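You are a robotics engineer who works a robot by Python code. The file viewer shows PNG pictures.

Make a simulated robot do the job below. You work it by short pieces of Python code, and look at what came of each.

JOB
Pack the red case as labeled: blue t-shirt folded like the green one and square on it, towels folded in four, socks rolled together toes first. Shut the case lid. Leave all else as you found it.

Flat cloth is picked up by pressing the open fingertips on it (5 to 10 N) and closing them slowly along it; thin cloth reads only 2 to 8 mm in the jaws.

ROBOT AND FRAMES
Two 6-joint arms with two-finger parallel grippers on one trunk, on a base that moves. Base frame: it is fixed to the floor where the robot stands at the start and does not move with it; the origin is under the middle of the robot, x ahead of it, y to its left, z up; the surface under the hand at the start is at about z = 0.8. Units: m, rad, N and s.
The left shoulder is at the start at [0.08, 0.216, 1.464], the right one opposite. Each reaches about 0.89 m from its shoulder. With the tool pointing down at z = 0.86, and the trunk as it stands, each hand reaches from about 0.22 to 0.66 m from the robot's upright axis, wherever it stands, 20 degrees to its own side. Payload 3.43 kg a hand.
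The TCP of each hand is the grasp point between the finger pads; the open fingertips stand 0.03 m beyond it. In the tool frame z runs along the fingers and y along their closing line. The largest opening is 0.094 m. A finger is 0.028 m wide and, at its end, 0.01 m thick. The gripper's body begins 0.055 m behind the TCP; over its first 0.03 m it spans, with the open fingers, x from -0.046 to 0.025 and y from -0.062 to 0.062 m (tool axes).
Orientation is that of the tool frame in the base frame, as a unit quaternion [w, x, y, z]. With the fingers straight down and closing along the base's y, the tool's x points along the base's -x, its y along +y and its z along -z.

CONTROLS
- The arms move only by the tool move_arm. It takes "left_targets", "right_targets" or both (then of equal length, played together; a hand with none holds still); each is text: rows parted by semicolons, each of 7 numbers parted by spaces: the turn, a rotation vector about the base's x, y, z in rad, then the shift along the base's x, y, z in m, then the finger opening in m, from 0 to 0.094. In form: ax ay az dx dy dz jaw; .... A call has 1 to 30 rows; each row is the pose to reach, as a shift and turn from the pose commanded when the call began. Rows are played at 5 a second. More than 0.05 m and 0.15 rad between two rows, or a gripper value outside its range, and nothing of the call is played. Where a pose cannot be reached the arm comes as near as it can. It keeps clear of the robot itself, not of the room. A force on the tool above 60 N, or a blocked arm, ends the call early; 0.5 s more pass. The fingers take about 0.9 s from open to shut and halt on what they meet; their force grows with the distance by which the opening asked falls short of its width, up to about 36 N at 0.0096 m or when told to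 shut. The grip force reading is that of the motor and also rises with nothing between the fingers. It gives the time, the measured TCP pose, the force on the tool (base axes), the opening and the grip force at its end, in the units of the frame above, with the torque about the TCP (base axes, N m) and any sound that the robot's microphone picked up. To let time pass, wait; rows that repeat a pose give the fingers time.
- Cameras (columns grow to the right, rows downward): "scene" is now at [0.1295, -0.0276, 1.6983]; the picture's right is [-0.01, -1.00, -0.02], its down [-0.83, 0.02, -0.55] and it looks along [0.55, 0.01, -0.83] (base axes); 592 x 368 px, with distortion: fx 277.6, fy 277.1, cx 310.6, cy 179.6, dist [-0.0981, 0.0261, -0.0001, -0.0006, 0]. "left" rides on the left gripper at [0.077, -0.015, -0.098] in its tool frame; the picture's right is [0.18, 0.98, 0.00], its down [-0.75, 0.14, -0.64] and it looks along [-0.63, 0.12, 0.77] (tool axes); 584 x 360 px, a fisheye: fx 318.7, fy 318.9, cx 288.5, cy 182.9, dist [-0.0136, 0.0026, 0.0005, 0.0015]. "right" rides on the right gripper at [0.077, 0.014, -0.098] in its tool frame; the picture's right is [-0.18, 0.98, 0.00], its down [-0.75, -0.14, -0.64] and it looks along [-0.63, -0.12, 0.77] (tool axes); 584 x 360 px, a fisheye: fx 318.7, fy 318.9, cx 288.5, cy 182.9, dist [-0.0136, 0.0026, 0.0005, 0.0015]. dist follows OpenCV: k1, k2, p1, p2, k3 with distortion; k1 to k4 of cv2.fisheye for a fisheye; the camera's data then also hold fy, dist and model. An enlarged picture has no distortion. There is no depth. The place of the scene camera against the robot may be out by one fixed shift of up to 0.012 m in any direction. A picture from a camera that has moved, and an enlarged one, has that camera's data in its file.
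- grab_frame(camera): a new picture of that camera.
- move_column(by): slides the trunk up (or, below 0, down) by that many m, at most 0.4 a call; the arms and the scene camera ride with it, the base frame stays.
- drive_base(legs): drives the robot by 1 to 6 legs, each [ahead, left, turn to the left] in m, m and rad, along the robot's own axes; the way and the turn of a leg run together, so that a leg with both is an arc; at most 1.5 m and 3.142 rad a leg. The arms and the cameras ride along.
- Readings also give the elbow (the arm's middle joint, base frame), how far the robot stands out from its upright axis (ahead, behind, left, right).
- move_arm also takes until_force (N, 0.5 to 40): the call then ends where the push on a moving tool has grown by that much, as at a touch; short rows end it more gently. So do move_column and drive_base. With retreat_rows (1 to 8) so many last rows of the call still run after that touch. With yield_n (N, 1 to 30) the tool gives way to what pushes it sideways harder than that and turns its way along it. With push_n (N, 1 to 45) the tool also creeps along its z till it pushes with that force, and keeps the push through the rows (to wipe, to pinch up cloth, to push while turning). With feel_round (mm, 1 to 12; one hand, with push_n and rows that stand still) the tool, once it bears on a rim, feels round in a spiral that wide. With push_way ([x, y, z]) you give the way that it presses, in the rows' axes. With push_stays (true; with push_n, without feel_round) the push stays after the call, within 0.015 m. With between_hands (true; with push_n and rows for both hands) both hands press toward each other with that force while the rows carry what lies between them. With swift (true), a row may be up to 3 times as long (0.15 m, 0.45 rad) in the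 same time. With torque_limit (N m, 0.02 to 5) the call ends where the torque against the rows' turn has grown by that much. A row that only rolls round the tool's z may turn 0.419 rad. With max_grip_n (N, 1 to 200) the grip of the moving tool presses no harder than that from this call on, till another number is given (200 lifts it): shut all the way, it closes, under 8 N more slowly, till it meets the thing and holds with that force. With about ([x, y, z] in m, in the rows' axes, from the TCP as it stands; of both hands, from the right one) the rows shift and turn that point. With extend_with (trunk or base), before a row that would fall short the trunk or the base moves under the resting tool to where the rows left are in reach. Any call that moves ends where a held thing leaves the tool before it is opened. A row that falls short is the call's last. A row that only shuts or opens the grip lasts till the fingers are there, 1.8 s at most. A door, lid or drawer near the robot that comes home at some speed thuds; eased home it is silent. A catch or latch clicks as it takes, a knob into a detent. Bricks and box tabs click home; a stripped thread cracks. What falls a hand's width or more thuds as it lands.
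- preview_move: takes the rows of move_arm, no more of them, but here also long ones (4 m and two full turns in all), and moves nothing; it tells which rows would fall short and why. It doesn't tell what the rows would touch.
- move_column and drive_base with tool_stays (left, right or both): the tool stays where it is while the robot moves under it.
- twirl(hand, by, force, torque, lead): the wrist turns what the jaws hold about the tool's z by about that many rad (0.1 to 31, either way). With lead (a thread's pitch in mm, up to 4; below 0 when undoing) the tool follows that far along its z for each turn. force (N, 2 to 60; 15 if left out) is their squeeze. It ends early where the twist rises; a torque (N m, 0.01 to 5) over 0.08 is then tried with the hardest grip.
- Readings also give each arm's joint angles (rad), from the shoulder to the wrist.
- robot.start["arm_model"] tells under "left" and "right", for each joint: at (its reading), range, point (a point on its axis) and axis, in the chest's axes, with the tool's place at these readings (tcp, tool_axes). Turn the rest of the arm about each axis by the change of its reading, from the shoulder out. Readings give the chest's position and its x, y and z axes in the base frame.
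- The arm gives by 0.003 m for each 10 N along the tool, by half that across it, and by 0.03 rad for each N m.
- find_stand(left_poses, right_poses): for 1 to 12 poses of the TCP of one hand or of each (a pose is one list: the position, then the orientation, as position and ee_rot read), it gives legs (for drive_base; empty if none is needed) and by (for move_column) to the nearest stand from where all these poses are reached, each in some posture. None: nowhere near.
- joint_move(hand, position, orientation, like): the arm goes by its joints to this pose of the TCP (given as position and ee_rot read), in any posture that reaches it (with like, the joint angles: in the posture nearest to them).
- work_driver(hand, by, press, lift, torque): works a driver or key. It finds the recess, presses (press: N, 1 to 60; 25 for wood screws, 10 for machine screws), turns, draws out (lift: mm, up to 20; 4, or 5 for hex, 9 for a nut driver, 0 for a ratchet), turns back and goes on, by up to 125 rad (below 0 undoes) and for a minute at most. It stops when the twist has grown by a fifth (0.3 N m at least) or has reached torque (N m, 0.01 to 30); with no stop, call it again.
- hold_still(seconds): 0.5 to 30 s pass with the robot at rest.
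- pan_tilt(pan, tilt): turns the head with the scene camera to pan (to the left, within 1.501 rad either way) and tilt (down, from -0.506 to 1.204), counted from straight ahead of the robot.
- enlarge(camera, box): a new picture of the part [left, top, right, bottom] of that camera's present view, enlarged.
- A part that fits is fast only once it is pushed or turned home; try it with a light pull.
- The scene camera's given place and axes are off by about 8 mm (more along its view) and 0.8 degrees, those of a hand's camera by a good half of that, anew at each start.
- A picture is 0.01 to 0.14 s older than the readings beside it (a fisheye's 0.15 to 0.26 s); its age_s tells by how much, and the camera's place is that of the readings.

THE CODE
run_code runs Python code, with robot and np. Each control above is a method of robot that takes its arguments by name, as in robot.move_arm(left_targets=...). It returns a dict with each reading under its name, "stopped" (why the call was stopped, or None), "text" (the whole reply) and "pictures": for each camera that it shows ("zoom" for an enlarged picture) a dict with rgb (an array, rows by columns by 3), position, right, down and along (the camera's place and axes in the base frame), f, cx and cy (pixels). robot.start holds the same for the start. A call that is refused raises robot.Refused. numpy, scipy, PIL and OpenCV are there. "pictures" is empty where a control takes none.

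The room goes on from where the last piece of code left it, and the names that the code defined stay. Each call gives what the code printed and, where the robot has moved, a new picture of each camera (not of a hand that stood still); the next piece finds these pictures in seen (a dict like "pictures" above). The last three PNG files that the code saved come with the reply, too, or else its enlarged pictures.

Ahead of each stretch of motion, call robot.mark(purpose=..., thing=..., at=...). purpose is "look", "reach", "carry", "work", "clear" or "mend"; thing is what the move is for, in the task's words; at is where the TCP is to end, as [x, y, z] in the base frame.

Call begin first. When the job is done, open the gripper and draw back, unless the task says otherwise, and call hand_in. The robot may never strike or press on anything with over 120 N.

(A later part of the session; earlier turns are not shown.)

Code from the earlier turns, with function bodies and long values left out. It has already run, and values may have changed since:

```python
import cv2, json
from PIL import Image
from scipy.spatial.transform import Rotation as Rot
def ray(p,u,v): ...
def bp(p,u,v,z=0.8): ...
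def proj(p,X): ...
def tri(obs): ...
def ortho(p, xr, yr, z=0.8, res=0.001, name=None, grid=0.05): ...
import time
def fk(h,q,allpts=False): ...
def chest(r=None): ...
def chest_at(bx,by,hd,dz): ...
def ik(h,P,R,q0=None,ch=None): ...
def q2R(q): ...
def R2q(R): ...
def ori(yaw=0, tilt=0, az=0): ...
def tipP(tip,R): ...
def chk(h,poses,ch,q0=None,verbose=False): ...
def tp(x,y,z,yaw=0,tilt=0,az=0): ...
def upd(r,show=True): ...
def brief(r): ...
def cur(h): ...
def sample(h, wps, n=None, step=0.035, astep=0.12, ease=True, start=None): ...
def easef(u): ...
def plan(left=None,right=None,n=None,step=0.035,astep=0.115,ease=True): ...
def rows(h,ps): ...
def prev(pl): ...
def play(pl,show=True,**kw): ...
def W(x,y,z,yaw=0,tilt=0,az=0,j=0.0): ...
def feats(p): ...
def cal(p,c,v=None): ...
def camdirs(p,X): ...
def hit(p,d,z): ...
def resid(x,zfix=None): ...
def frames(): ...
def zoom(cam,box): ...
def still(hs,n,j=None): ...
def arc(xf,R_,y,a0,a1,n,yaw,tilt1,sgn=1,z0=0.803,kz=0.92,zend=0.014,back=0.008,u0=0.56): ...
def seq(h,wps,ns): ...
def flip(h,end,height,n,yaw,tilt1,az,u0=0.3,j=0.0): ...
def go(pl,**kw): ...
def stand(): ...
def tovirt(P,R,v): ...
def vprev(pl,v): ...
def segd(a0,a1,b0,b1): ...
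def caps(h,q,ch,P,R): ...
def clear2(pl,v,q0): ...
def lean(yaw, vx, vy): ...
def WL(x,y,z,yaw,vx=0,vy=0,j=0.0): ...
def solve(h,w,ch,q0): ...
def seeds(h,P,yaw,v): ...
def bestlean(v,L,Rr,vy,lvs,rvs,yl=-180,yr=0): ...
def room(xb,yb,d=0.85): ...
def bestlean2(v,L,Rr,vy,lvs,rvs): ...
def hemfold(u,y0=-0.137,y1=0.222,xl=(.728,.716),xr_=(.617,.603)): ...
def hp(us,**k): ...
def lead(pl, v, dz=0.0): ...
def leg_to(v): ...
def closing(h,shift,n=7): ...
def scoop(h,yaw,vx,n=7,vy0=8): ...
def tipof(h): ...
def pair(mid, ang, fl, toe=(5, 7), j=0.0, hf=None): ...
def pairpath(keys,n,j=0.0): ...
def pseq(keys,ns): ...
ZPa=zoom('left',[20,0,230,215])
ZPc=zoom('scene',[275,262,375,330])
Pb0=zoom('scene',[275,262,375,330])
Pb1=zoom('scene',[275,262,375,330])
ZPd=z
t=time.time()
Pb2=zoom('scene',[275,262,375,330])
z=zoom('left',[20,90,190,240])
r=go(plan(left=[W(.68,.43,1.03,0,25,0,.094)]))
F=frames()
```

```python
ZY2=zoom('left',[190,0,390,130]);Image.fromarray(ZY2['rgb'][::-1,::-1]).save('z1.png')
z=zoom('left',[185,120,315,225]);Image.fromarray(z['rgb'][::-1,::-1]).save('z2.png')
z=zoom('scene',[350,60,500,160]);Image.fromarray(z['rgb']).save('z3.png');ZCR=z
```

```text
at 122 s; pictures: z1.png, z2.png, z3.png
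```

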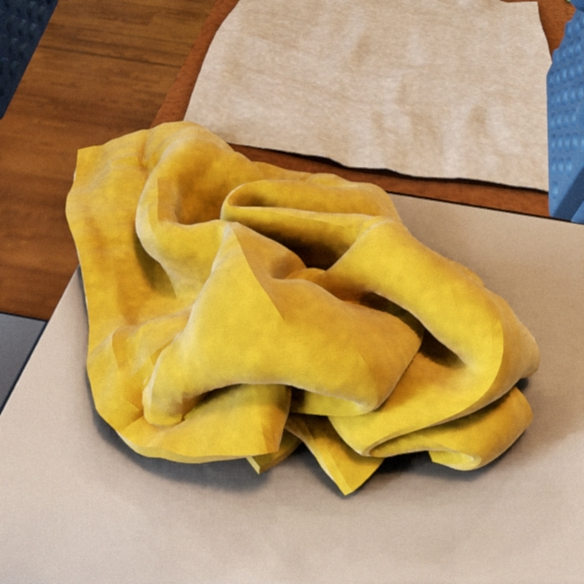

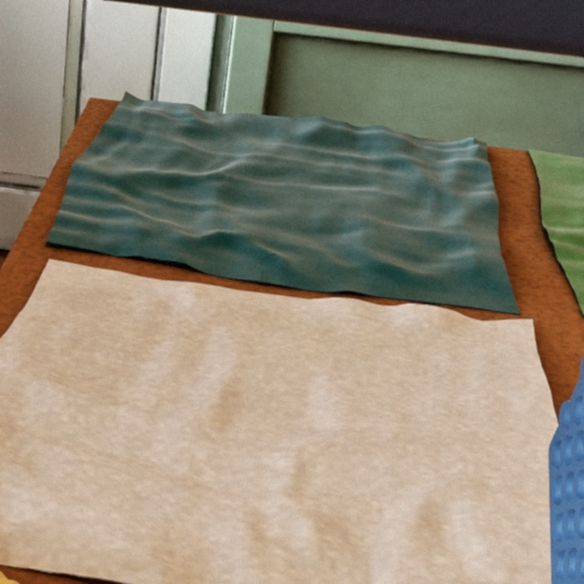

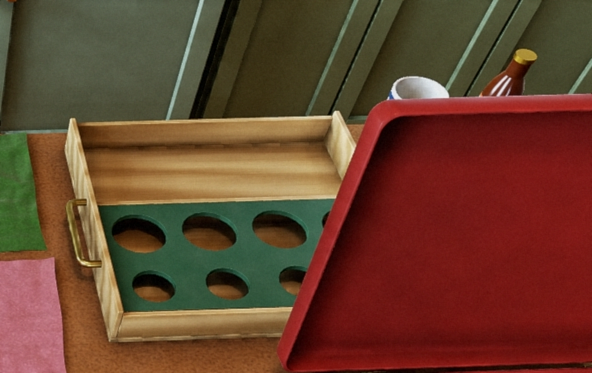

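```python
def enh(z):
    im=z['rgb'][::-1,::-1].astype(np.float32);g=cv2.GaussianBlur(im,(0,0),12);return np.clip(im+1.2*(cv2.GaussianBlur(im,(0,0),0.8)-g),0,255).astype(np.uint8)
ims=[enh(zoom('left',b)) for b in ([200,0,290,70],[280,0,380,70],[290,40,385,125],[215,30,320,110])]
Image.fromarray(np.hstack(ims[:2][::-1])).save('z1.png');Image.fromarray(np.hstack(ims[2:])).save('z2.png')
z=zoom('scene',[240,85,370,178]);Image.fromarray(z['rgb']).save('z3.png');ZT=z
```

```text
at 122 s; pictures: z1.png, z2.png, z3.png
```

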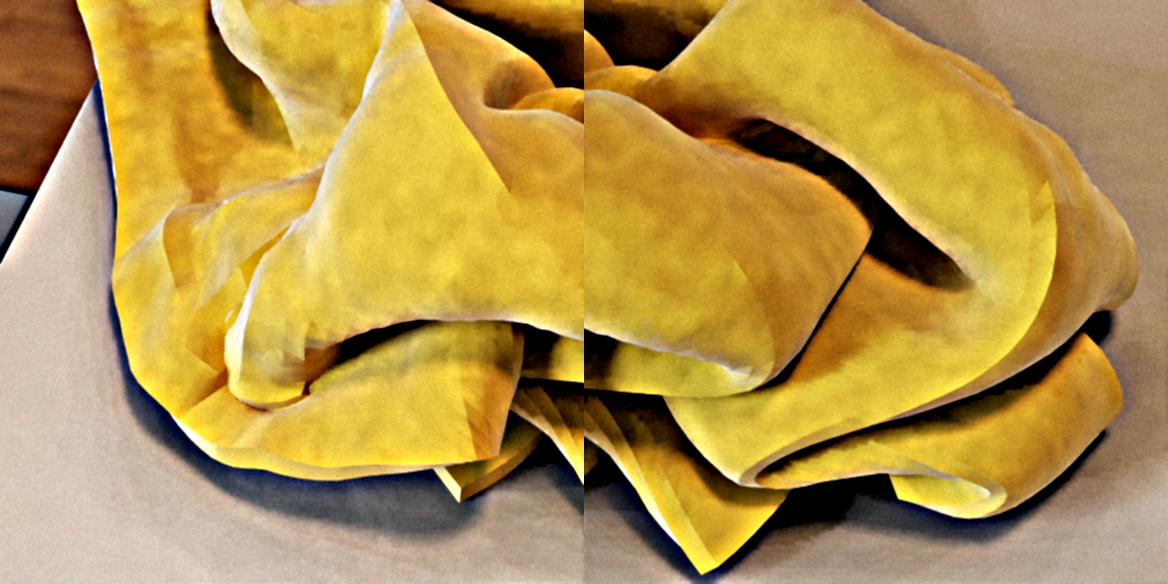

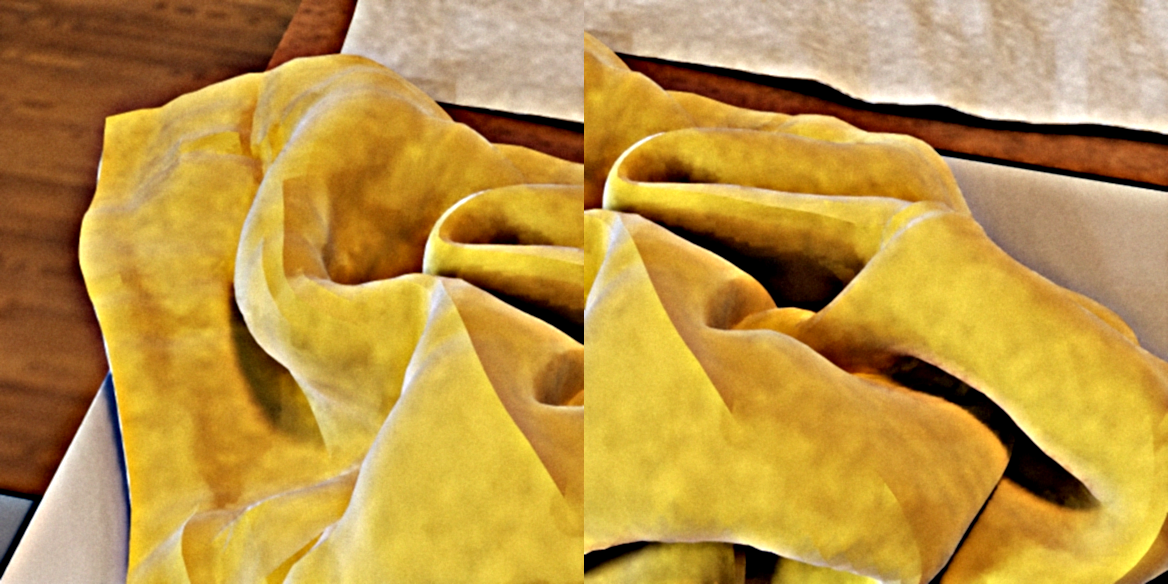

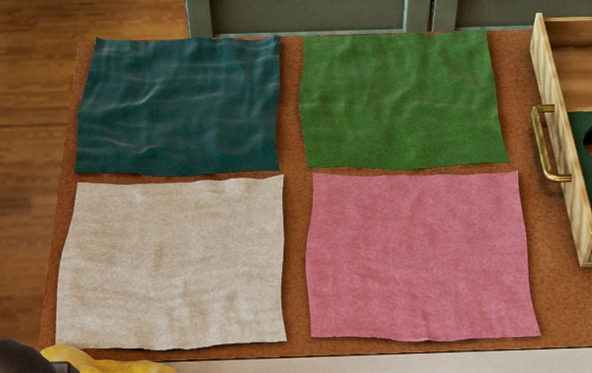

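```python
p=F['scene']
for n,uv in {'cabinet far':(134,232),'cabinet near':(100,332),'white box':(137,186),'fan base':(172,157),'fan base near':(155,173),'green cab':(277,92)}.items(): print(n,bp(p,*uv,0.0))
s=stand()
for dy in [0.45,0.525,0.6,0.675,0.75]:
    print(round(s[1]+dy,3),[(round(s[0]+dx,2),room(s[0]+dx,s[1]+dy) is not None) for dx in [0,0.15,0.3,0.45,0.525,0.6,0.675,0.75,0.825,0.9,0.975,1.05,1.125,1.2,1.35]])
_=ortho(ZT,(0.88,1.5),(-0.1,0.6),z=0.804,res=0.0008,name='o1.png')
```

```text
cabinet far [1.0392 1.4952 0.    ]
cabinet near [0.3975 1.4991 0.    ]
white box [1.4322 1.6058 0.    ]
fan base [1.7196 1.396  0.    ]
fan base near [1.556  1.4945 0.    ]
green cab [ 2.5357  0.5535 -0.    ]
0.713 [(np.float64(0.14), True), (np.float64(0.29), False), (np.float64(0.44), False), (np.float64(0.59), False), (np.float64(0.67), False), (np.float64(0.74), False), (np.float64(0.82), False), (np.float64(0.89), False), (np.float64(0.97), False), (np.float64(1.04), False), (np.float64(1.12), False), (np.float64(1.19), False), (np.float64(1.27), False), (np.float64(1.34), False), (np.float64(1.49), False)]
0.788 [(np.float64(0.14), True), (np.float64(0.29), False), (np.float64(0.44), False), (np.float64(0.59), False), (np.float64(0.67), False), (np.float64(0.74), False), (np.float64(0.82), False), (np.float64(0.89), False), (np.float64(0.97), False), (np.float64(1.04), False), (np.float64(1.12), False), (np.float64(1.19), False), (np.float64(1.27), False), (np.float64(1.34), False), (np.float64(1.49), False)]
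0.863 [(np.float64(0.14), True), (np.float64(0.29), False), (np.float64(0.44), False), (np.float64(0.59), False), (np.float64(0.67), False), (np.float64(0.74), False), (np.float64(0.82), False), (np.float64(0.89), False), (np.float64(0.97), False), (np.float64(1.04), False), (np.float64(1.12), False), (np.float64(1.19), False), (np.float64(1.27), False), (np.float64(1.34), False), (np.float64(1.49), False)]
0.938 [(np.float64(0.14), True), (np.float64(0.29), False), (np.float64(0.44), False), (np.float64(0.59), False), (np.float64(0.67), False), (np.float64(0.74), False), (np.float64(0.82), False), (np.float64(0.89), False), (np.float64(0.97), False), (np.float64(1.04), False), (np.float64(1.12), False), (np.float64(1.19), False), (np.float64(1.27), False), (np.float64(1.34), False), (np.float64(1.49), False)]
1.013 [(np.float64(0.14), True), (np.float64(0.29), False), (np.float64(0.44), False), (np.float64(0.59), False), (np.float64(0.67), False), (np.float64(0.74), False), (np.float64(0.82), False), (np.float64(0.89), False), (np.float64(0.97), False), (np.float64(1.04), False), (np.float64(1.12), False), (np.float64(1.19), False), (np.float64(1.27), False), (np.float64(1.34), False), (np.float64(1.49), False)]
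at 122 s; pictures: scene, o1.png
```

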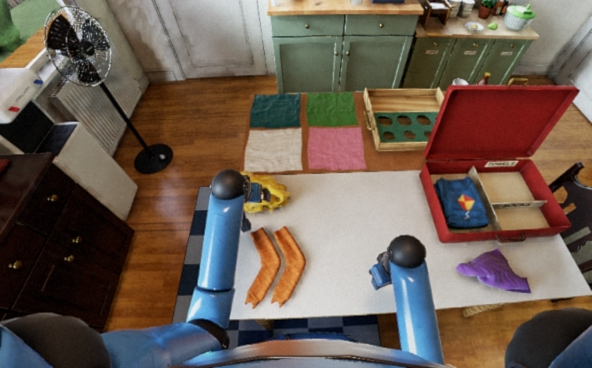

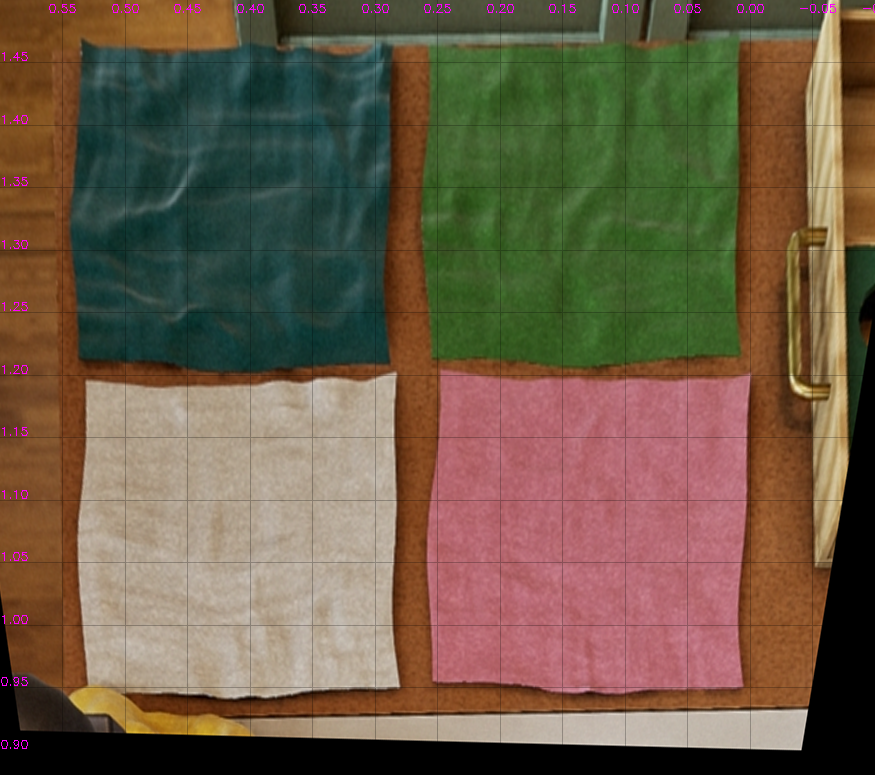

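```python
def room2(xb,yb,hd,d=0.85):
    z=stand()[3]+1.464;Rz=Rot.from_rotvec([0,0,np.radians(hd)]).as_matrix()
    def ps(s):
        out=[]
        for a in (0,s*55):
            p=Rz@np.array([0.08+d*np.cos(np.radians(a)),s*0.216+d*np.sin(np.radians(a)),0])+[xb,yb,z]
            out.append(list(p)+R2q(ori(hd+a,90,hd+a)))
        return out
    q=robot.find_stand(left_poses=ps(1),right_poses=ps(-1))
    if q['legs'] is None: return None
    s=stand();L=np.array(q['legs']).reshape(-1,3).sum(0);return tuple(np.round([s[0]+L[0],s[1]+L[1],np.degrees(L[2])],2).tolist())
s=stand()
for dy in [0.45,0.525,0.6]:
    print(round(s[1]+dy,3),[room2(s[0]+dx,s[1]+dy,-90) for dx in [0.525,0.675,0.825,0.9,0.975,1.05,1.125,1.2]])
```

```text
0.713 [None, None, None, None, None, None, None, None]
0.788 [(0.67, 0.79, -90.01), None, None, None, None, None, None, None]
0.863 [(0.67, 0.79, -90.01), (0.82, 0.86, -90.01), (0.97, 0.86, -90.01), (1.04, 0.86, -90.01), (1.12, 0.86, -90.01), (1.19, 0.86, -90.01), (1.27, 0.86, -90.01), None]
at 122 s; pictures: scene
```

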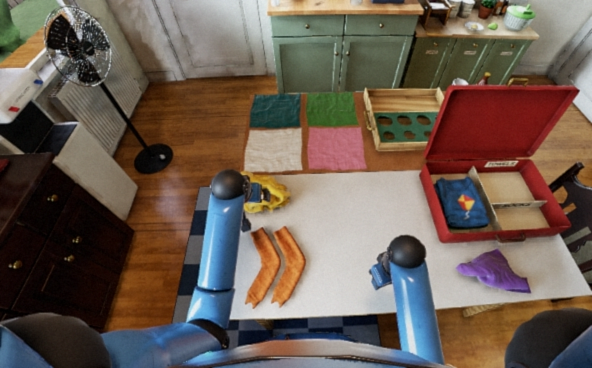

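```python
robot.mark(purpose='reach',thing='towels',at=[1.3,0.35,0.86])
r=upd(robot.drive_base(legs=[leg_to((0.13,0.90,-np.pi/2)),[0,0.86,0]]));print(stand())
F=frames()
```

```text
t=132.2 stop=None
 l p=[1.1784 0.3818 1.0591] tip=[1.1787 0.3691 1.0319] F=[1.2, -0.6, -1.9] w=0.0940 g=0.0 q=[-0.11  0.11  0.    1.87 -0.05 -1.57  0.11]
 r p=[0.7987 0.6003 0.9908] tip=[0.7987 0.6003 0.9608] F=[-1.0, -0.2, 0.7] w=0.0344 g=0.0 q=[-0.06 -0.3   0.    2.14  0.   -1.86 -0.28]
  > cut short: leg 1
[ 0.9962  0.9056 -1.549   0.0318]
at 132 s; pictures: scene, right, left
```

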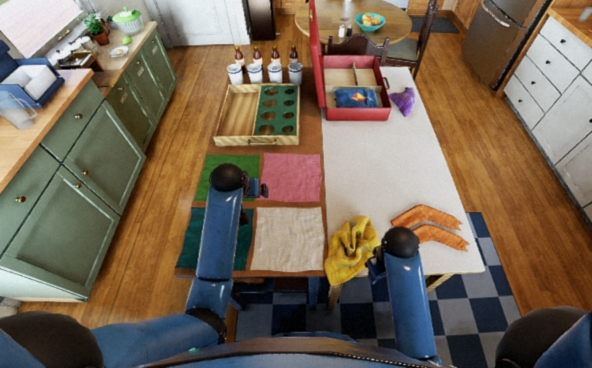

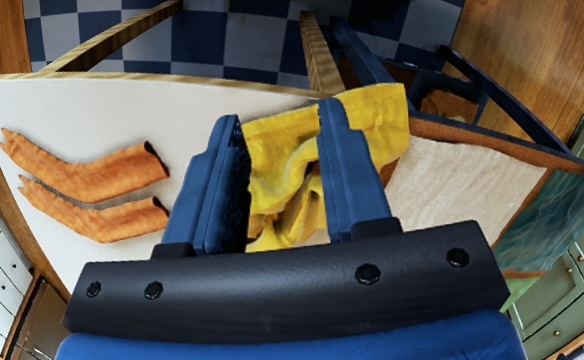

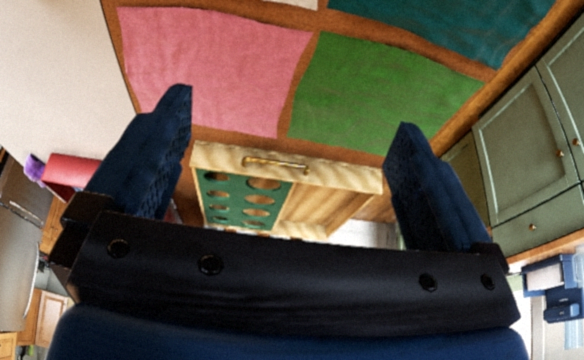

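```python
print(r['text'])
ZY3=zoom('right',[225,70,425,260]);Image.fromarray(enh(ZY3)).save('z1.png')
ZY4=zoom('scene',[310,205,400,295]);Image.fromarray(ZY4['rgb']).save('z2.png')
z=zoom('scene',[195,35,335,155]);Image.fromarray(z['rgb']).save('z3.png')
```

```text
time: 132.2
left_position: [1.1784, 0.3818, 1.0591]
left_ee_rot: [0.154, 0.681, 0.7, -0.152]
left_contact_force: [1.2, -0.6, -1.9]
left_torque: [-0.13, -0.25, 0.12]
left_width: 0.094
left_finger_force: 0.0
left_joint angles: [-0.108, 0.11, 0.0, 1.874, -0.047, -1.567, 0.108]
left_elbow: [1.203, 0.751, 1.139]
right_position: [0.7987, 0.6003, 0.9908]
right_ee_rot: [0.0, 0.569, 0.822, 0.001]
right_contact_force: [-1.0, -0.2, 0.7]
right_torque: [0.07, -0.06, 0.1]
right_width: 0.0344
right_finger_force: 0.0
right_joint angles: [-0.058, -0.305, 0.0, 2.142, 0.003, -1.855, -0.283]
right_elbow: [0.774, 0.894, 1.139]
trunk travel left (down, up): [-0.827, 0.013]
robot x, y, heading: [0.9962, 0.9056, -1.549]
stands out: [0.55, 0.37, 0.35, 0.36]
chest position: [0.9951, 0.9305, 1.499]
chest axes: [[0.0168, -0.9997, 0.018], [0.9999, 0.0168, -0.0014], [0.0011, 0.018, 0.9998]]
head pan, tilt: [-0.012, 0.974]
cut short: leg 1
at 132 s; pictures: z1.png, z2.png, z3.png
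```

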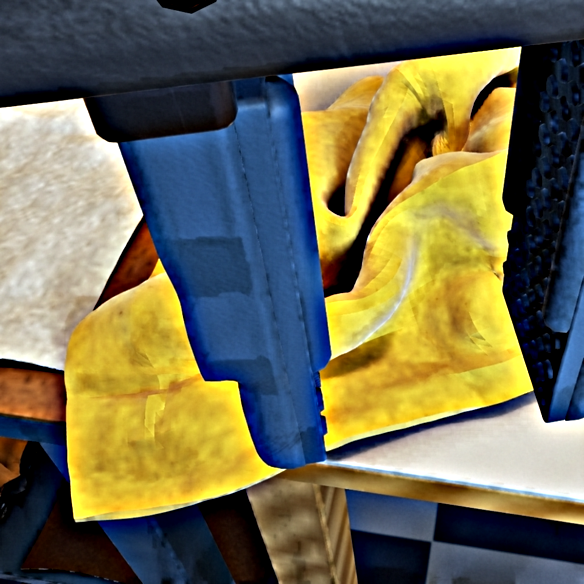

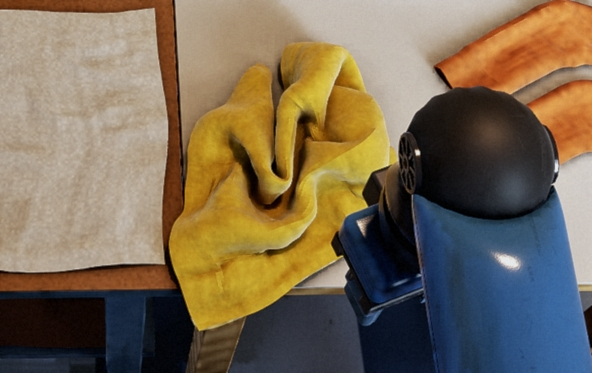

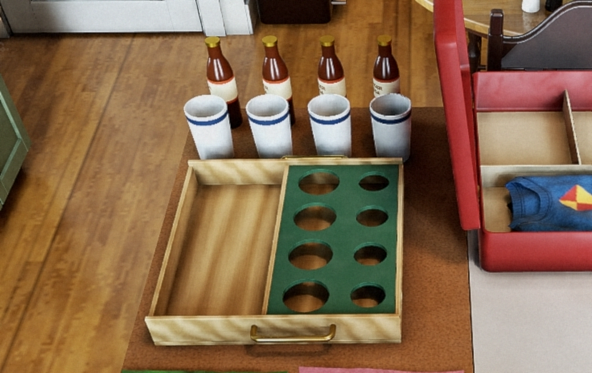

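```python
za=zoom('right',[345,72,425,175]);Image.fromarray(za['rgb'][::-1,::-1]).save('z1.png')
zb=zoom('scene',[315,235,375,292]);Image.fromarray(zb['rgb']).save('z2.png')
zc=zoom('right',[235,85,335,185]);Image.fromarray(zc['rgb'][::-1,::-1]).save('z3.png')
print(tri([(ZY3,583-75,583-521),(ZY4,200,330)]))
print(tri([(ZY3,583-75,583-521),(ZY4,200,330),(ZY2,583-78,583-150)]))
```

```text
(array([0.9261, 0.5799, 0.786 ]), [0.0007616360504615396, 0.0007616360504616587])
(array([0.9241, 0.5837, 0.7957]), [0.0022340031210334936, 0.0032496332566411606, 0.002265879912558686])
at 132 s; pictures: z1.png, z2.png, z3.png
```

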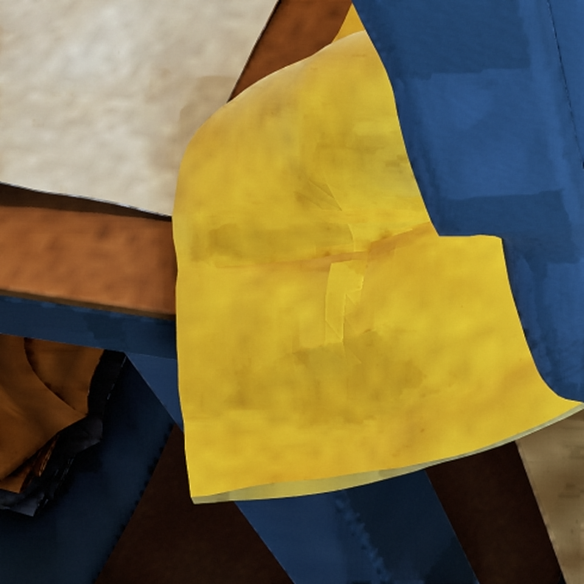

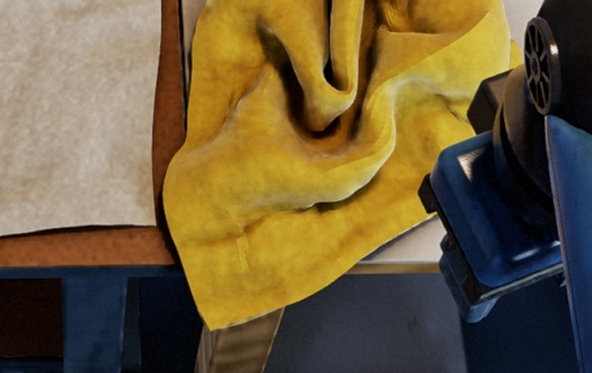

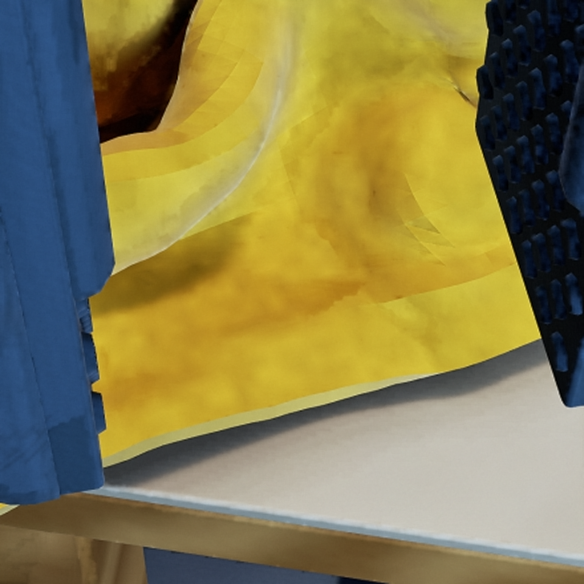

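```python
z=zoom('right',[380,35,520,140]);im=(255*(z['rgb']/255.)**0.55).astype(np.uint8);Image.fromarray(im[::-1,::-1]).save('z1.png')
Image.fromarray(np.hstack([cv2.resize(ZPa['rgb'][380:560,380:560],None,fx=3,fy=3,interpolation=cv2.INTER_CUBIC),cv2.resize(ZPd['rgb'][160:340,350:530],None,fx=3,fy=3,interpolation=cv2.INTER_CUBIC)])).save('z2.png')
z=zoom('scene',[380,70,440,130]);Image.fromarray(z['rgb']).save('z3.png')
```

```text
at 132 s; pictures: z1.png, z2.png, z3.png
```

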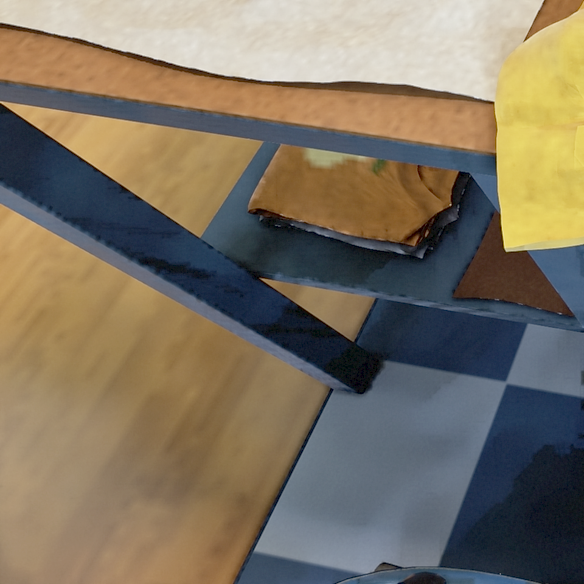

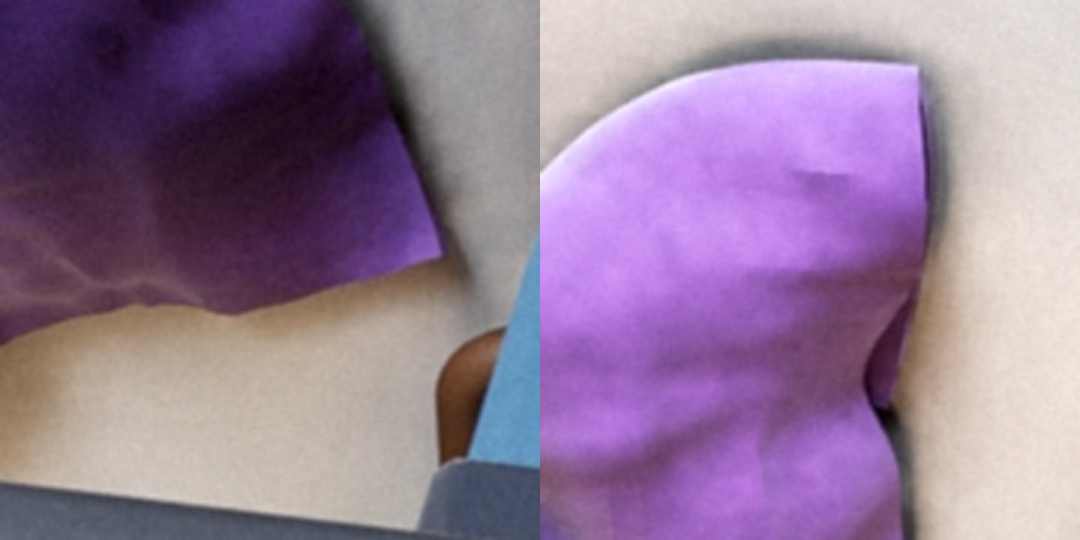

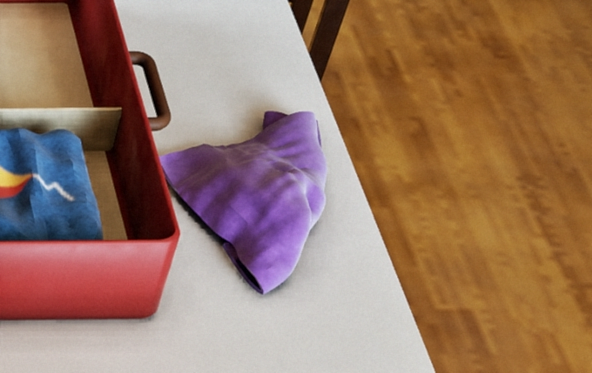

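```python
robot.mark(purpose='look',thing='towels: the shelf under the brown table',at=[0.66,0.76,0.72])
pl=plan(right=[W(.70,.72,.93,-62,10,-55,.094),W(.68,.73,.70,-52,28,-52,.094)])
r=go(pl)
z=zoom('right',[170,0,420,235]);im=(255*(z['rgb']/255.)**0.7).astype(np.uint8);Image.fromarray(im[::-1,::-1]).save('z1.png')
```

```text
NOT PLAYED: right hand would fall short: row 3, 4, 5, 6, 7, 8, 9, 10, 11, 12 (row 3: the arm would meet the robot's body; short by 0.014 m and 0.017 rad; another posture of the arm reaches the last pose; with extend_with the robot looks for a place from which the rows are in reach)
Traceback (most recent call last):
  File "code74", line 4, in <module>
    r=go(pl)
  File "code31", line 5, in go
    print('NOT PLAYED:',q['text']); raise RuntimeError('preview')
                                    ^^^^^^^^^^^^^^^^^^^^^^^^^^^^^
RuntimeError: preview
at 132 s; pictures: scene
```

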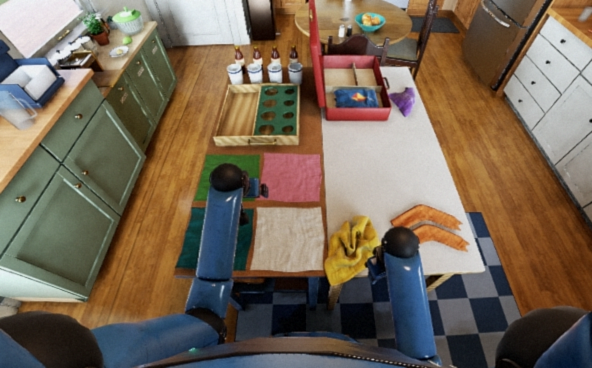

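```python
for wp in [[W(.66,.63,.95,-62,0,-55,.094),W(.58,.68,.86,-55,10,-50,.094),W(.58,.68,.74,-48,20,-48,.094)],
           [W(.64,.62,.95,-62,0,-55,.094),W(.54,.66,.87,-55,8,-50,.094),W(.54,.66,.75,-48,15,-48,.094)]]:
    pl=plan(right=wp);q=prev(pl)
    if 'every row' in q['text']: break
r=go(pl)
z=zoom('right',[170,0,420,235]);im=(255*(z['rgb']/255.)**0.7).astype(np.uint8);Image.fromarray(im[::-1,::-1]).save('z1.png')
```

```text
PREVIEW right hand would fall short: row 5, 6, 7, 8, 9, 10, 11, 12 (row 5: the arm would meet the robot's body; short by 0.016 m and 0.017 rad; another posture of the arm reaches the last pose; with extend_with the robot looks for a place from which the rows are in reach)
PREVIEW every row is in reach
t=135.8 stop=None
 l p=[1.177  0.3819 1.06  ] tip=[1.1773 0.3692 1.0328] F=[0.0, 0.1, 0.8] w=0.0940 g=0.1 q=[-0.11  0.11  0.    1.88 -0.05 -1.57  0.11]
 r p=[0.532  0.6656 0.7793] tip=[0.5372 0.66   0.7503] F=[-0.3, 0.9, 1.1] w=0.0940 g=0.1 q=[ 1.15  0.    0.    1.15  0.24 -1.25 -1.95]
  > right joints allow a turn about the tool's z of: [4.887, -0.873]
at 136 s; pictures: scene, right, z1.png
```

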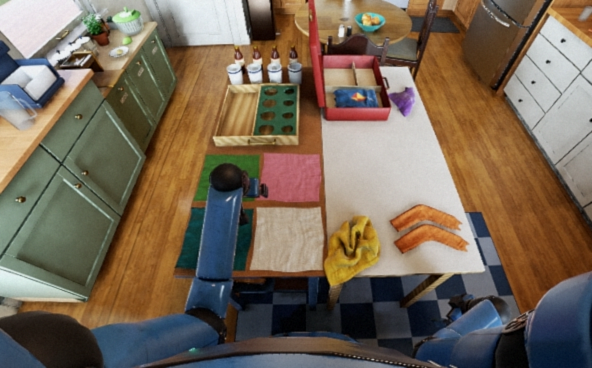

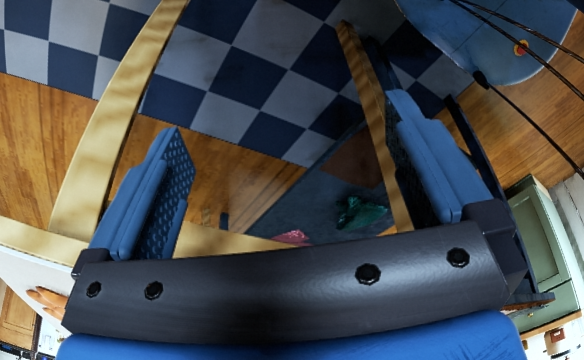

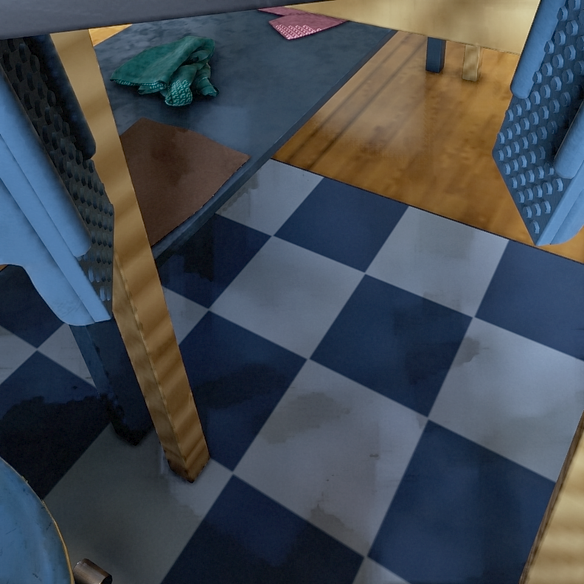

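```python
def br(z,g=0.55): return (255*(z['rgb']/255.)**g).astype(np.uint8)[::-1,::-1]
z1_=zoom('right',[325,180,400,240]);Image.fromarray(br(z1_)).save('z1.png')
z2_=zoom('right',[260,210,330,255]);Image.fromarray(br(z2_)).save('z2.png')
z3_=zoom('right',[310,110,400,200]);Image.fromarray(br(z3_)).save('z3.png')
ZY5=zoom('scene',[315,205,395,295])
```

```text
at 136 s; pictures: z1.png, z2.png, z3.png
```

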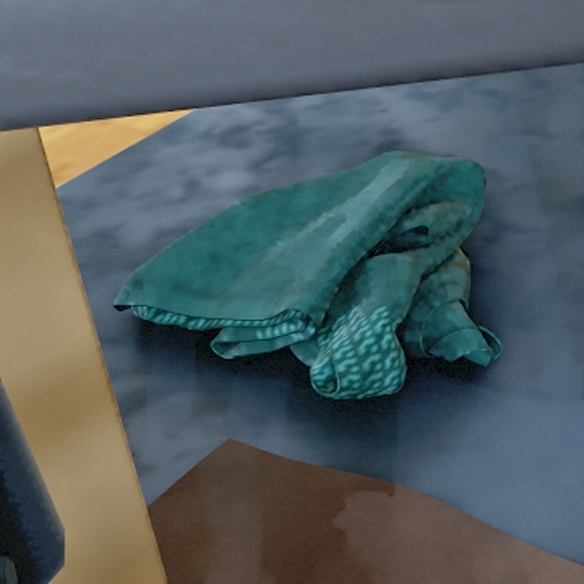

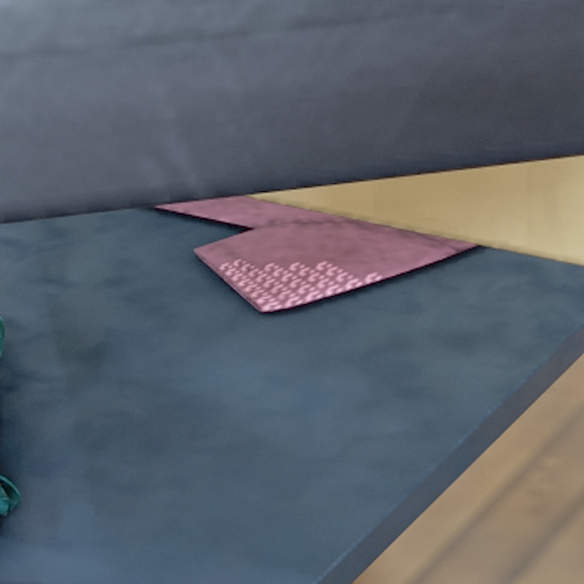

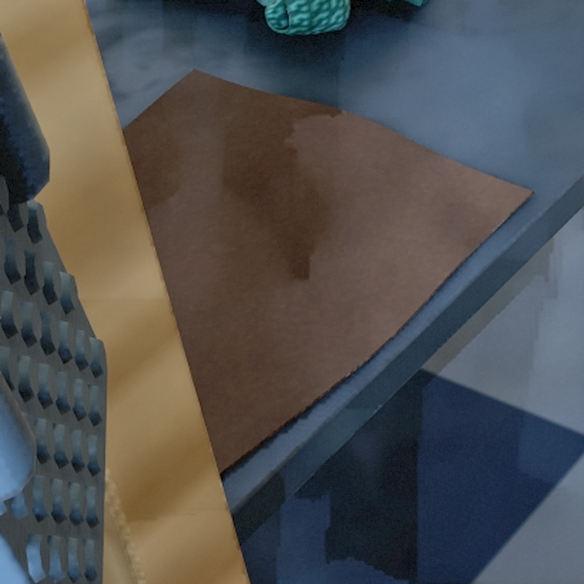

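```python
_=ortho(ZY5,(0.72,0.98),(0.30,0.62),z=0.803,res=0.0005,name='o1.png',grid=0.02)
robot.mark(purpose='reach',thing='yellow towel, its overhanging corner',at=[0.92,0.57,0.83])
pl=plan(right=[W(.54,.66,.87,-55,8,-50,.094),W(.66,.56,.98,-70,0,-55,.094)])
r=go(pl,show=False)
VY=(0.68,0.93,-np.pi/2,stand()[3])
az=-116
for yaw in (az+90,az-90):
    pl={'left':[W(.95,.62,.9,yaw,30,az,.08),W(.92,.585,.812,yaw,40,az,.08),W(.905,.551,.81,yaw,40,az,.08),W(.90,.50,1.3,yaw,70,az,.0)]}
    print(yaw,vprev(pl,VY))
```

```text
-26 left hand would fall short: row 1, 2, 3, 4 (row 1: the arm would meet the robot's body; short by 0.06 m and 0.244 rad; no clear posture reaches the last pose from here; it does with the base -0.1 m ahead and 0.0 to the left; it does with the tool turned by [-0.279, 0.262, -0.349] rad about the base axes; with extend_with the robot looks for a place from which the rows are in reach)
-206 left hand would fall short: row 1, 2, 3, 4 (row 1: the arm would meet the robot's body; short by 0.068 m and 0.454 rad; no clear posture reaches the last pose from here; it does with the base -0.1 m ahead and 0.0 to the left; it does with the tool turned by [-0.279, 0.262, -0.349] rad about the base axes; with extend_with the robot looks for a place from which the rows are in reach)
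at 138 s; pictures: scene, right, o1.png
```

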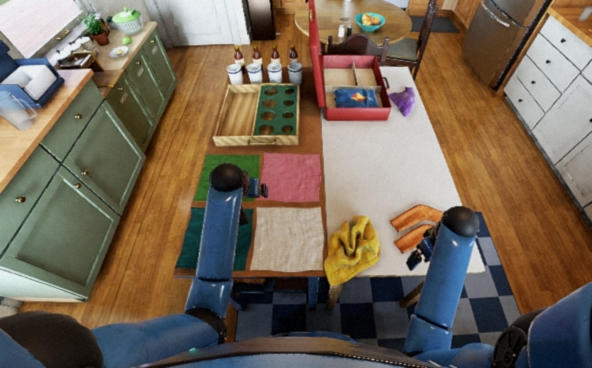

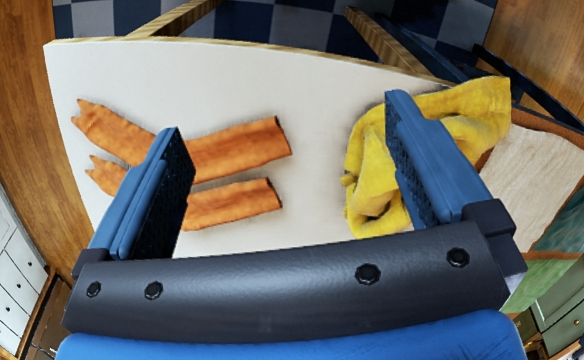

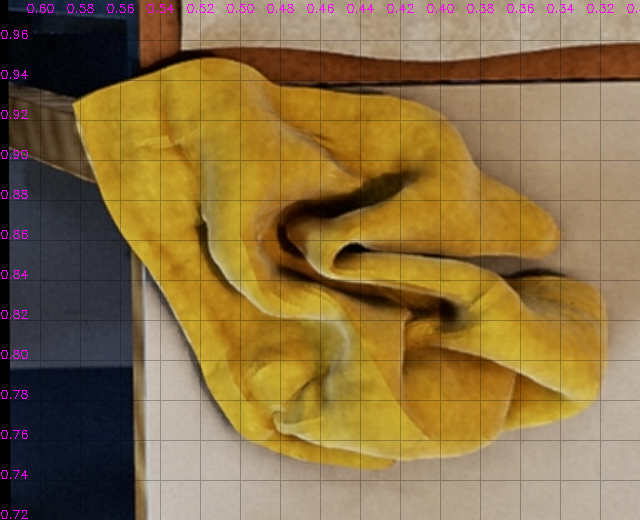

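```python
for VY in [(0.68,1.02,-np.pi/2),(0.55,0.95,-np.pi/2),(0.55,0.98,np.radians(-70)),(0.5,0.9,np.radians(-60))]:
  for az in (-100,-80):
    yaw=az+90
    pl={'left':[W(.95,.5,1.0,-60,25,az,.08),W(.915,.61,.86,yaw,36,az,.08),W(.91,.585,.812,yaw,40,az,.08),W(.905,.551,.81,yaw,40,az,.08),W(.86,.50,1.1,yaw,45,az,.0),W(.8,.45,1.3,yaw,70,az,.0)]}
    print(np.round(VY,2),az,vprev(pl,VY+(0.03,))[:170])
```

```text
[ 0.68  1.02 -1.57] -100 every row is in reach
[ 0.68  1.02 -1.57] -80 every row is in reach
[ 0.55  0.95 -1.57] -100 left hand would fall short: row 2, 3, 5, 6 (row 2: the arm would meet the robot's body; short by 0.061 m and 0.297 rad; no clear posture reaches the last pose from here; 
[ 0.55  0.95 -1.57] -80 left hand would fall short: row 2, 3, 4, 5, 6 (row 2: the arm would meet the robot's body; short by 0.087 m and 0.559 rad; no clear posture reaches the last pose from her
[ 0.55  0.98 -1.22] -100 every row is in reach
[ 0.55  0.98 -1.22] -80 every row is in reach
[ 0.5   0.9  -1.05] -100 every row is in reach
[ 0.5   0.9  -1.05] -80 every row is in reach
at 138 s; pictures: scene
```

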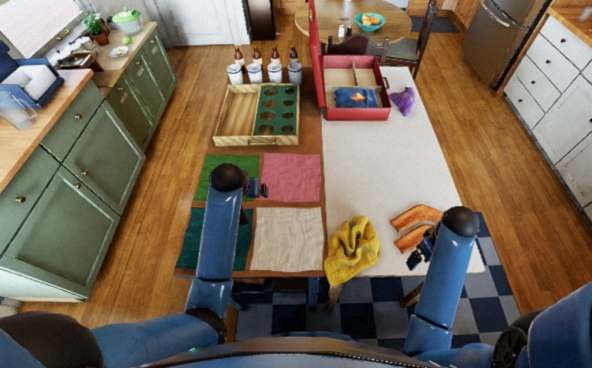

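```python
r=upd(robot.drive_base(legs=[leg_to((0.52,0.93,np.radians(-60)))]),False);print(stand())
az=-105;yaw=az+90
r=go(plan(left=[W(.92,.60,.90,yaw,36,az,.08),W(.917,.597,.835,yaw,42,az,.08)]))
F=frames();za=zoom('left',[150,0,450,240]);Image.fromarray(za['rgb']).save('z1.png')
zb=zoom('scene',[200,150,340,280]);Image.fromarray(zb['rgb']).save('z2.png')
```

```text
[ 0.5162  0.9295 -1.054   0.0318]
t=145.4 stop=None
 l p=[0.9225 0.6144 0.8572] tip=[0.9173 0.5951 0.8349] F=[1.2, -1.3, -0.9] w=0.0810 g=0.1 q=[ 0.25 -0.    0.    1.26  0.74 -0.98  0.22]
 r p=[0.3859 0.4711 1.0107] tip=[0.3858 0.4709 0.9807] F=[-0.6, 0.6, 0.1] w=0.0940 g=0.0 q=[ 0.41 -0.12  0.    2.04 -0.01 -1.93 -0.75]
  > left joints allow a turn about the tool's z of: [3.142, -2.793]
at 145 s; pictures: scene, right, left, z1.png, z2.png
```

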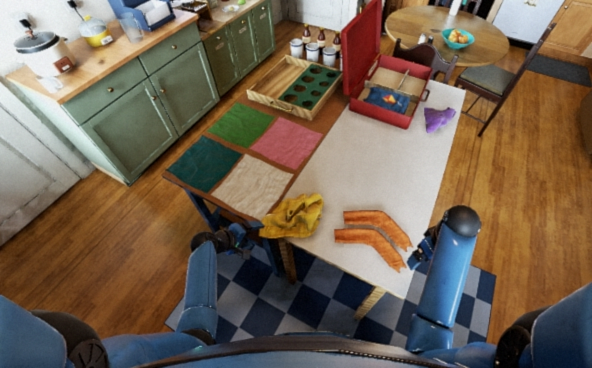

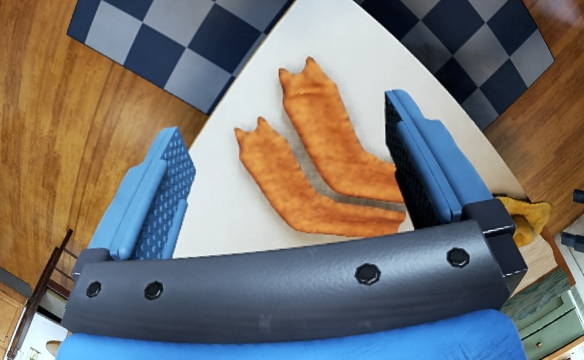

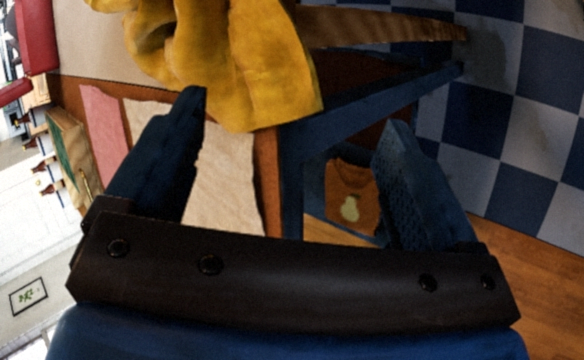

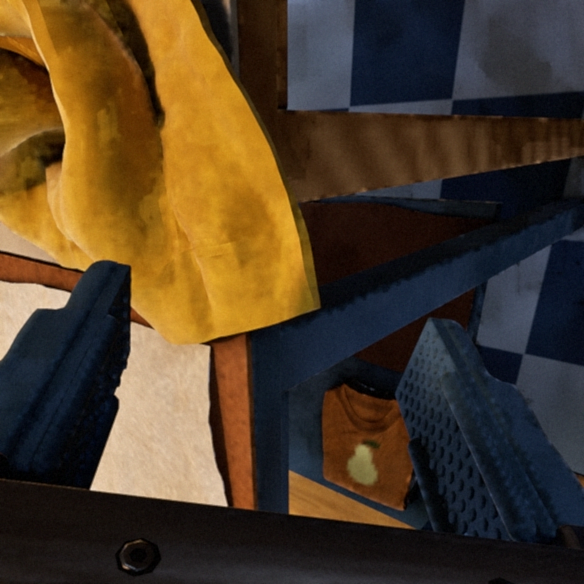

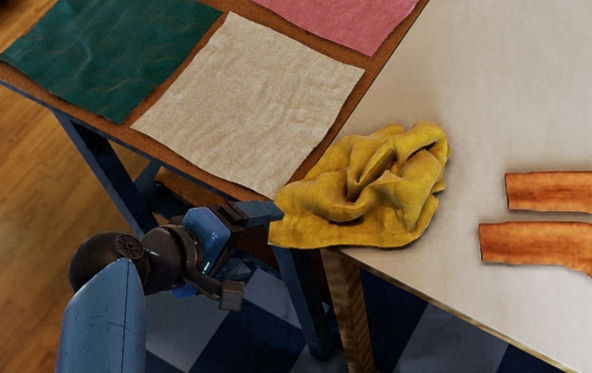

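```python
print(tri([(za,320,308),(zb,268,243),(ZY4,200,330)]))
def lowtip(p,yaw,tilt,az,j,w=None):
    R=ori(yaw,tilt,az);y=R[:,1]*np.sign(R[2,1]);w=j if w is None else w
    return (tipP(np.array(p)+y*w/2,R),R,j)
pl={'left':seq('left',[lowtip((.926,.612,.774),yaw,50,az,.07),lowtip((.914,.565,.772),yaw,50,az,.07),lowtip((.912,.560,.800),yaw,50,az,.03),lowtip((.912,.558,.808),yaw,50,az,0.0,.004),lowtip((.912,.558,.808),yaw,50,az,0.0,.004)],[3,3,3,2,2])}
r=go(pl)
za=zoom('left',[150,0,450,240]);Image.fromarray(za['rgb']).save('z1.png')
```

```text
(array([0.926 , 0.5809, 0.7897]), [0.002469471046212799, 0.0024274491266918965, 0.00089261093949188])
t=148.1 stop=None
 l p=[0.9171 0.5789 0.829 ] tip=[0.9111 0.5567 0.8097] F=[1.3, -1.8, -0.8] w=0.0030 g=35.7 q=[ 0.22  0.12  0.    0.92  1.06 -0.82 -0.09]
 r p=[0.3858 0.4713 1.0108] tip=[0.3858 0.4711 0.9808] F=[-0.9, 0.4, 0.1] w=0.0940 g=0.0 q=[ 0.41 -0.12  0.    2.04 -0.01 -1.93 -0.75]
  > left joints allow a turn about the tool's z of: [2.967, -2.967]
at 148 s; pictures: scene, left, z1.png
```

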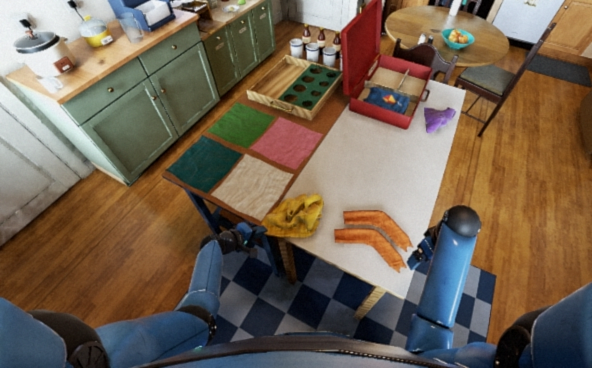

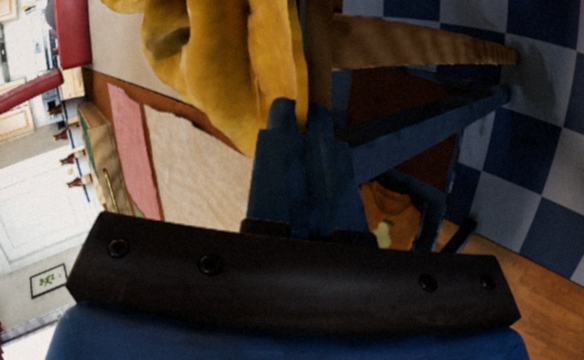

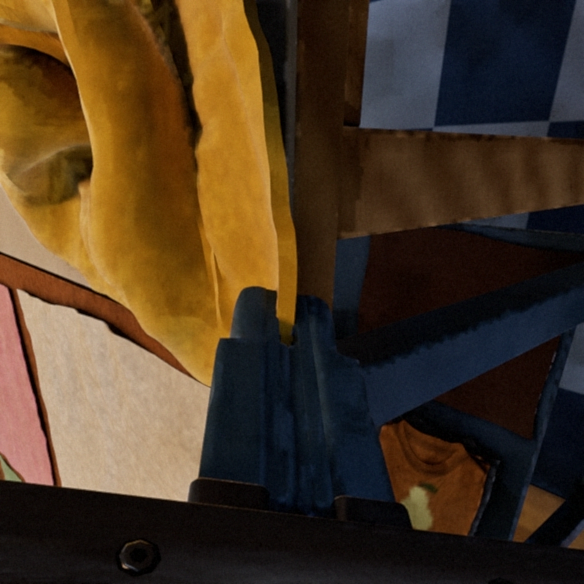

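```python
robot.mark(purpose='carry',thing='yellow towel',at=[0.83,0.45,1.2])
pl=plan(left=[W(.885,.52,.90,yaw,48,az),W(.85,.46,1.05,yaw+15,50,az+15),W(.83,.43,1.20,yaw+30,58,az+30)],step=0.03)
r=go(pl)
zb=zoom('scene',[200,100,380,280]);Image.fromarray(zb['rgb']).save('z2.png')
```

```text
t=151.3 stop=None
 l p=[0.8238 0.4552 1.2153] tip=[0.8304 0.4307 1.1994] F=[1.0, -0.9, -2.5] w=0.0030 g=36.4 q=[-0.38  0.17  0.    2.08 -0.11 -1.25  1.68]
 r p=[0.3857 0.471  1.0106] tip=[0.3857 0.4708 0.9806] F=[-0.8, 0.2, 0.3] w=0.0940 g=0.2 q=[ 0.41 -0.12  0.    2.04 -0.01 -1.93 -0.75]
  > left joints allow a turn about the tool's z of: [4.712, -1.222]
at 152 s; pictures: scene, left, z2.png
```

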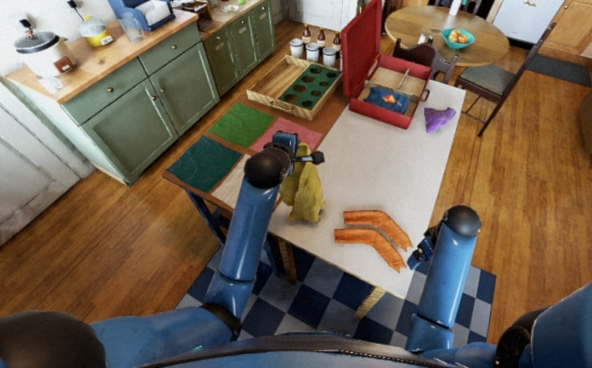

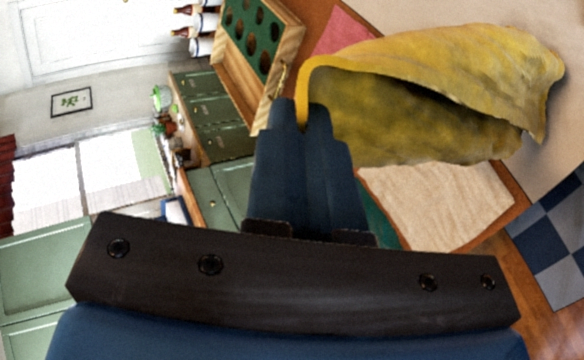

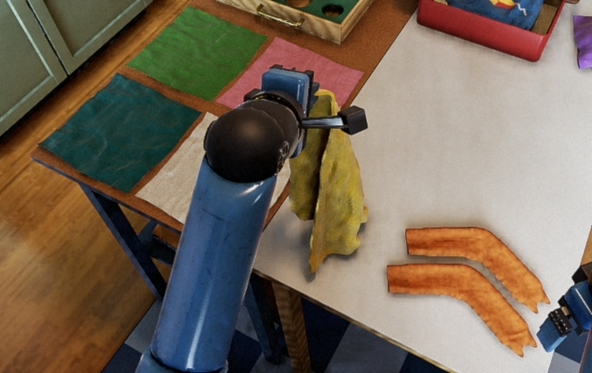

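```python
za=zoom('left',[280,0,584,200]);Image.fromarray(za['rgb']).save('z1.png')
zb=zoom('scene',[265,135,345,235]);Image.fromarray(zb['rgb']).save('z2.png')
zc=zoom('right',[440,150,584,330]);Image.fromarray(zc['rgb']).save('z3.png')
```

```text
at 158 s; pictures: z1.png, z2.png, z3.png
```

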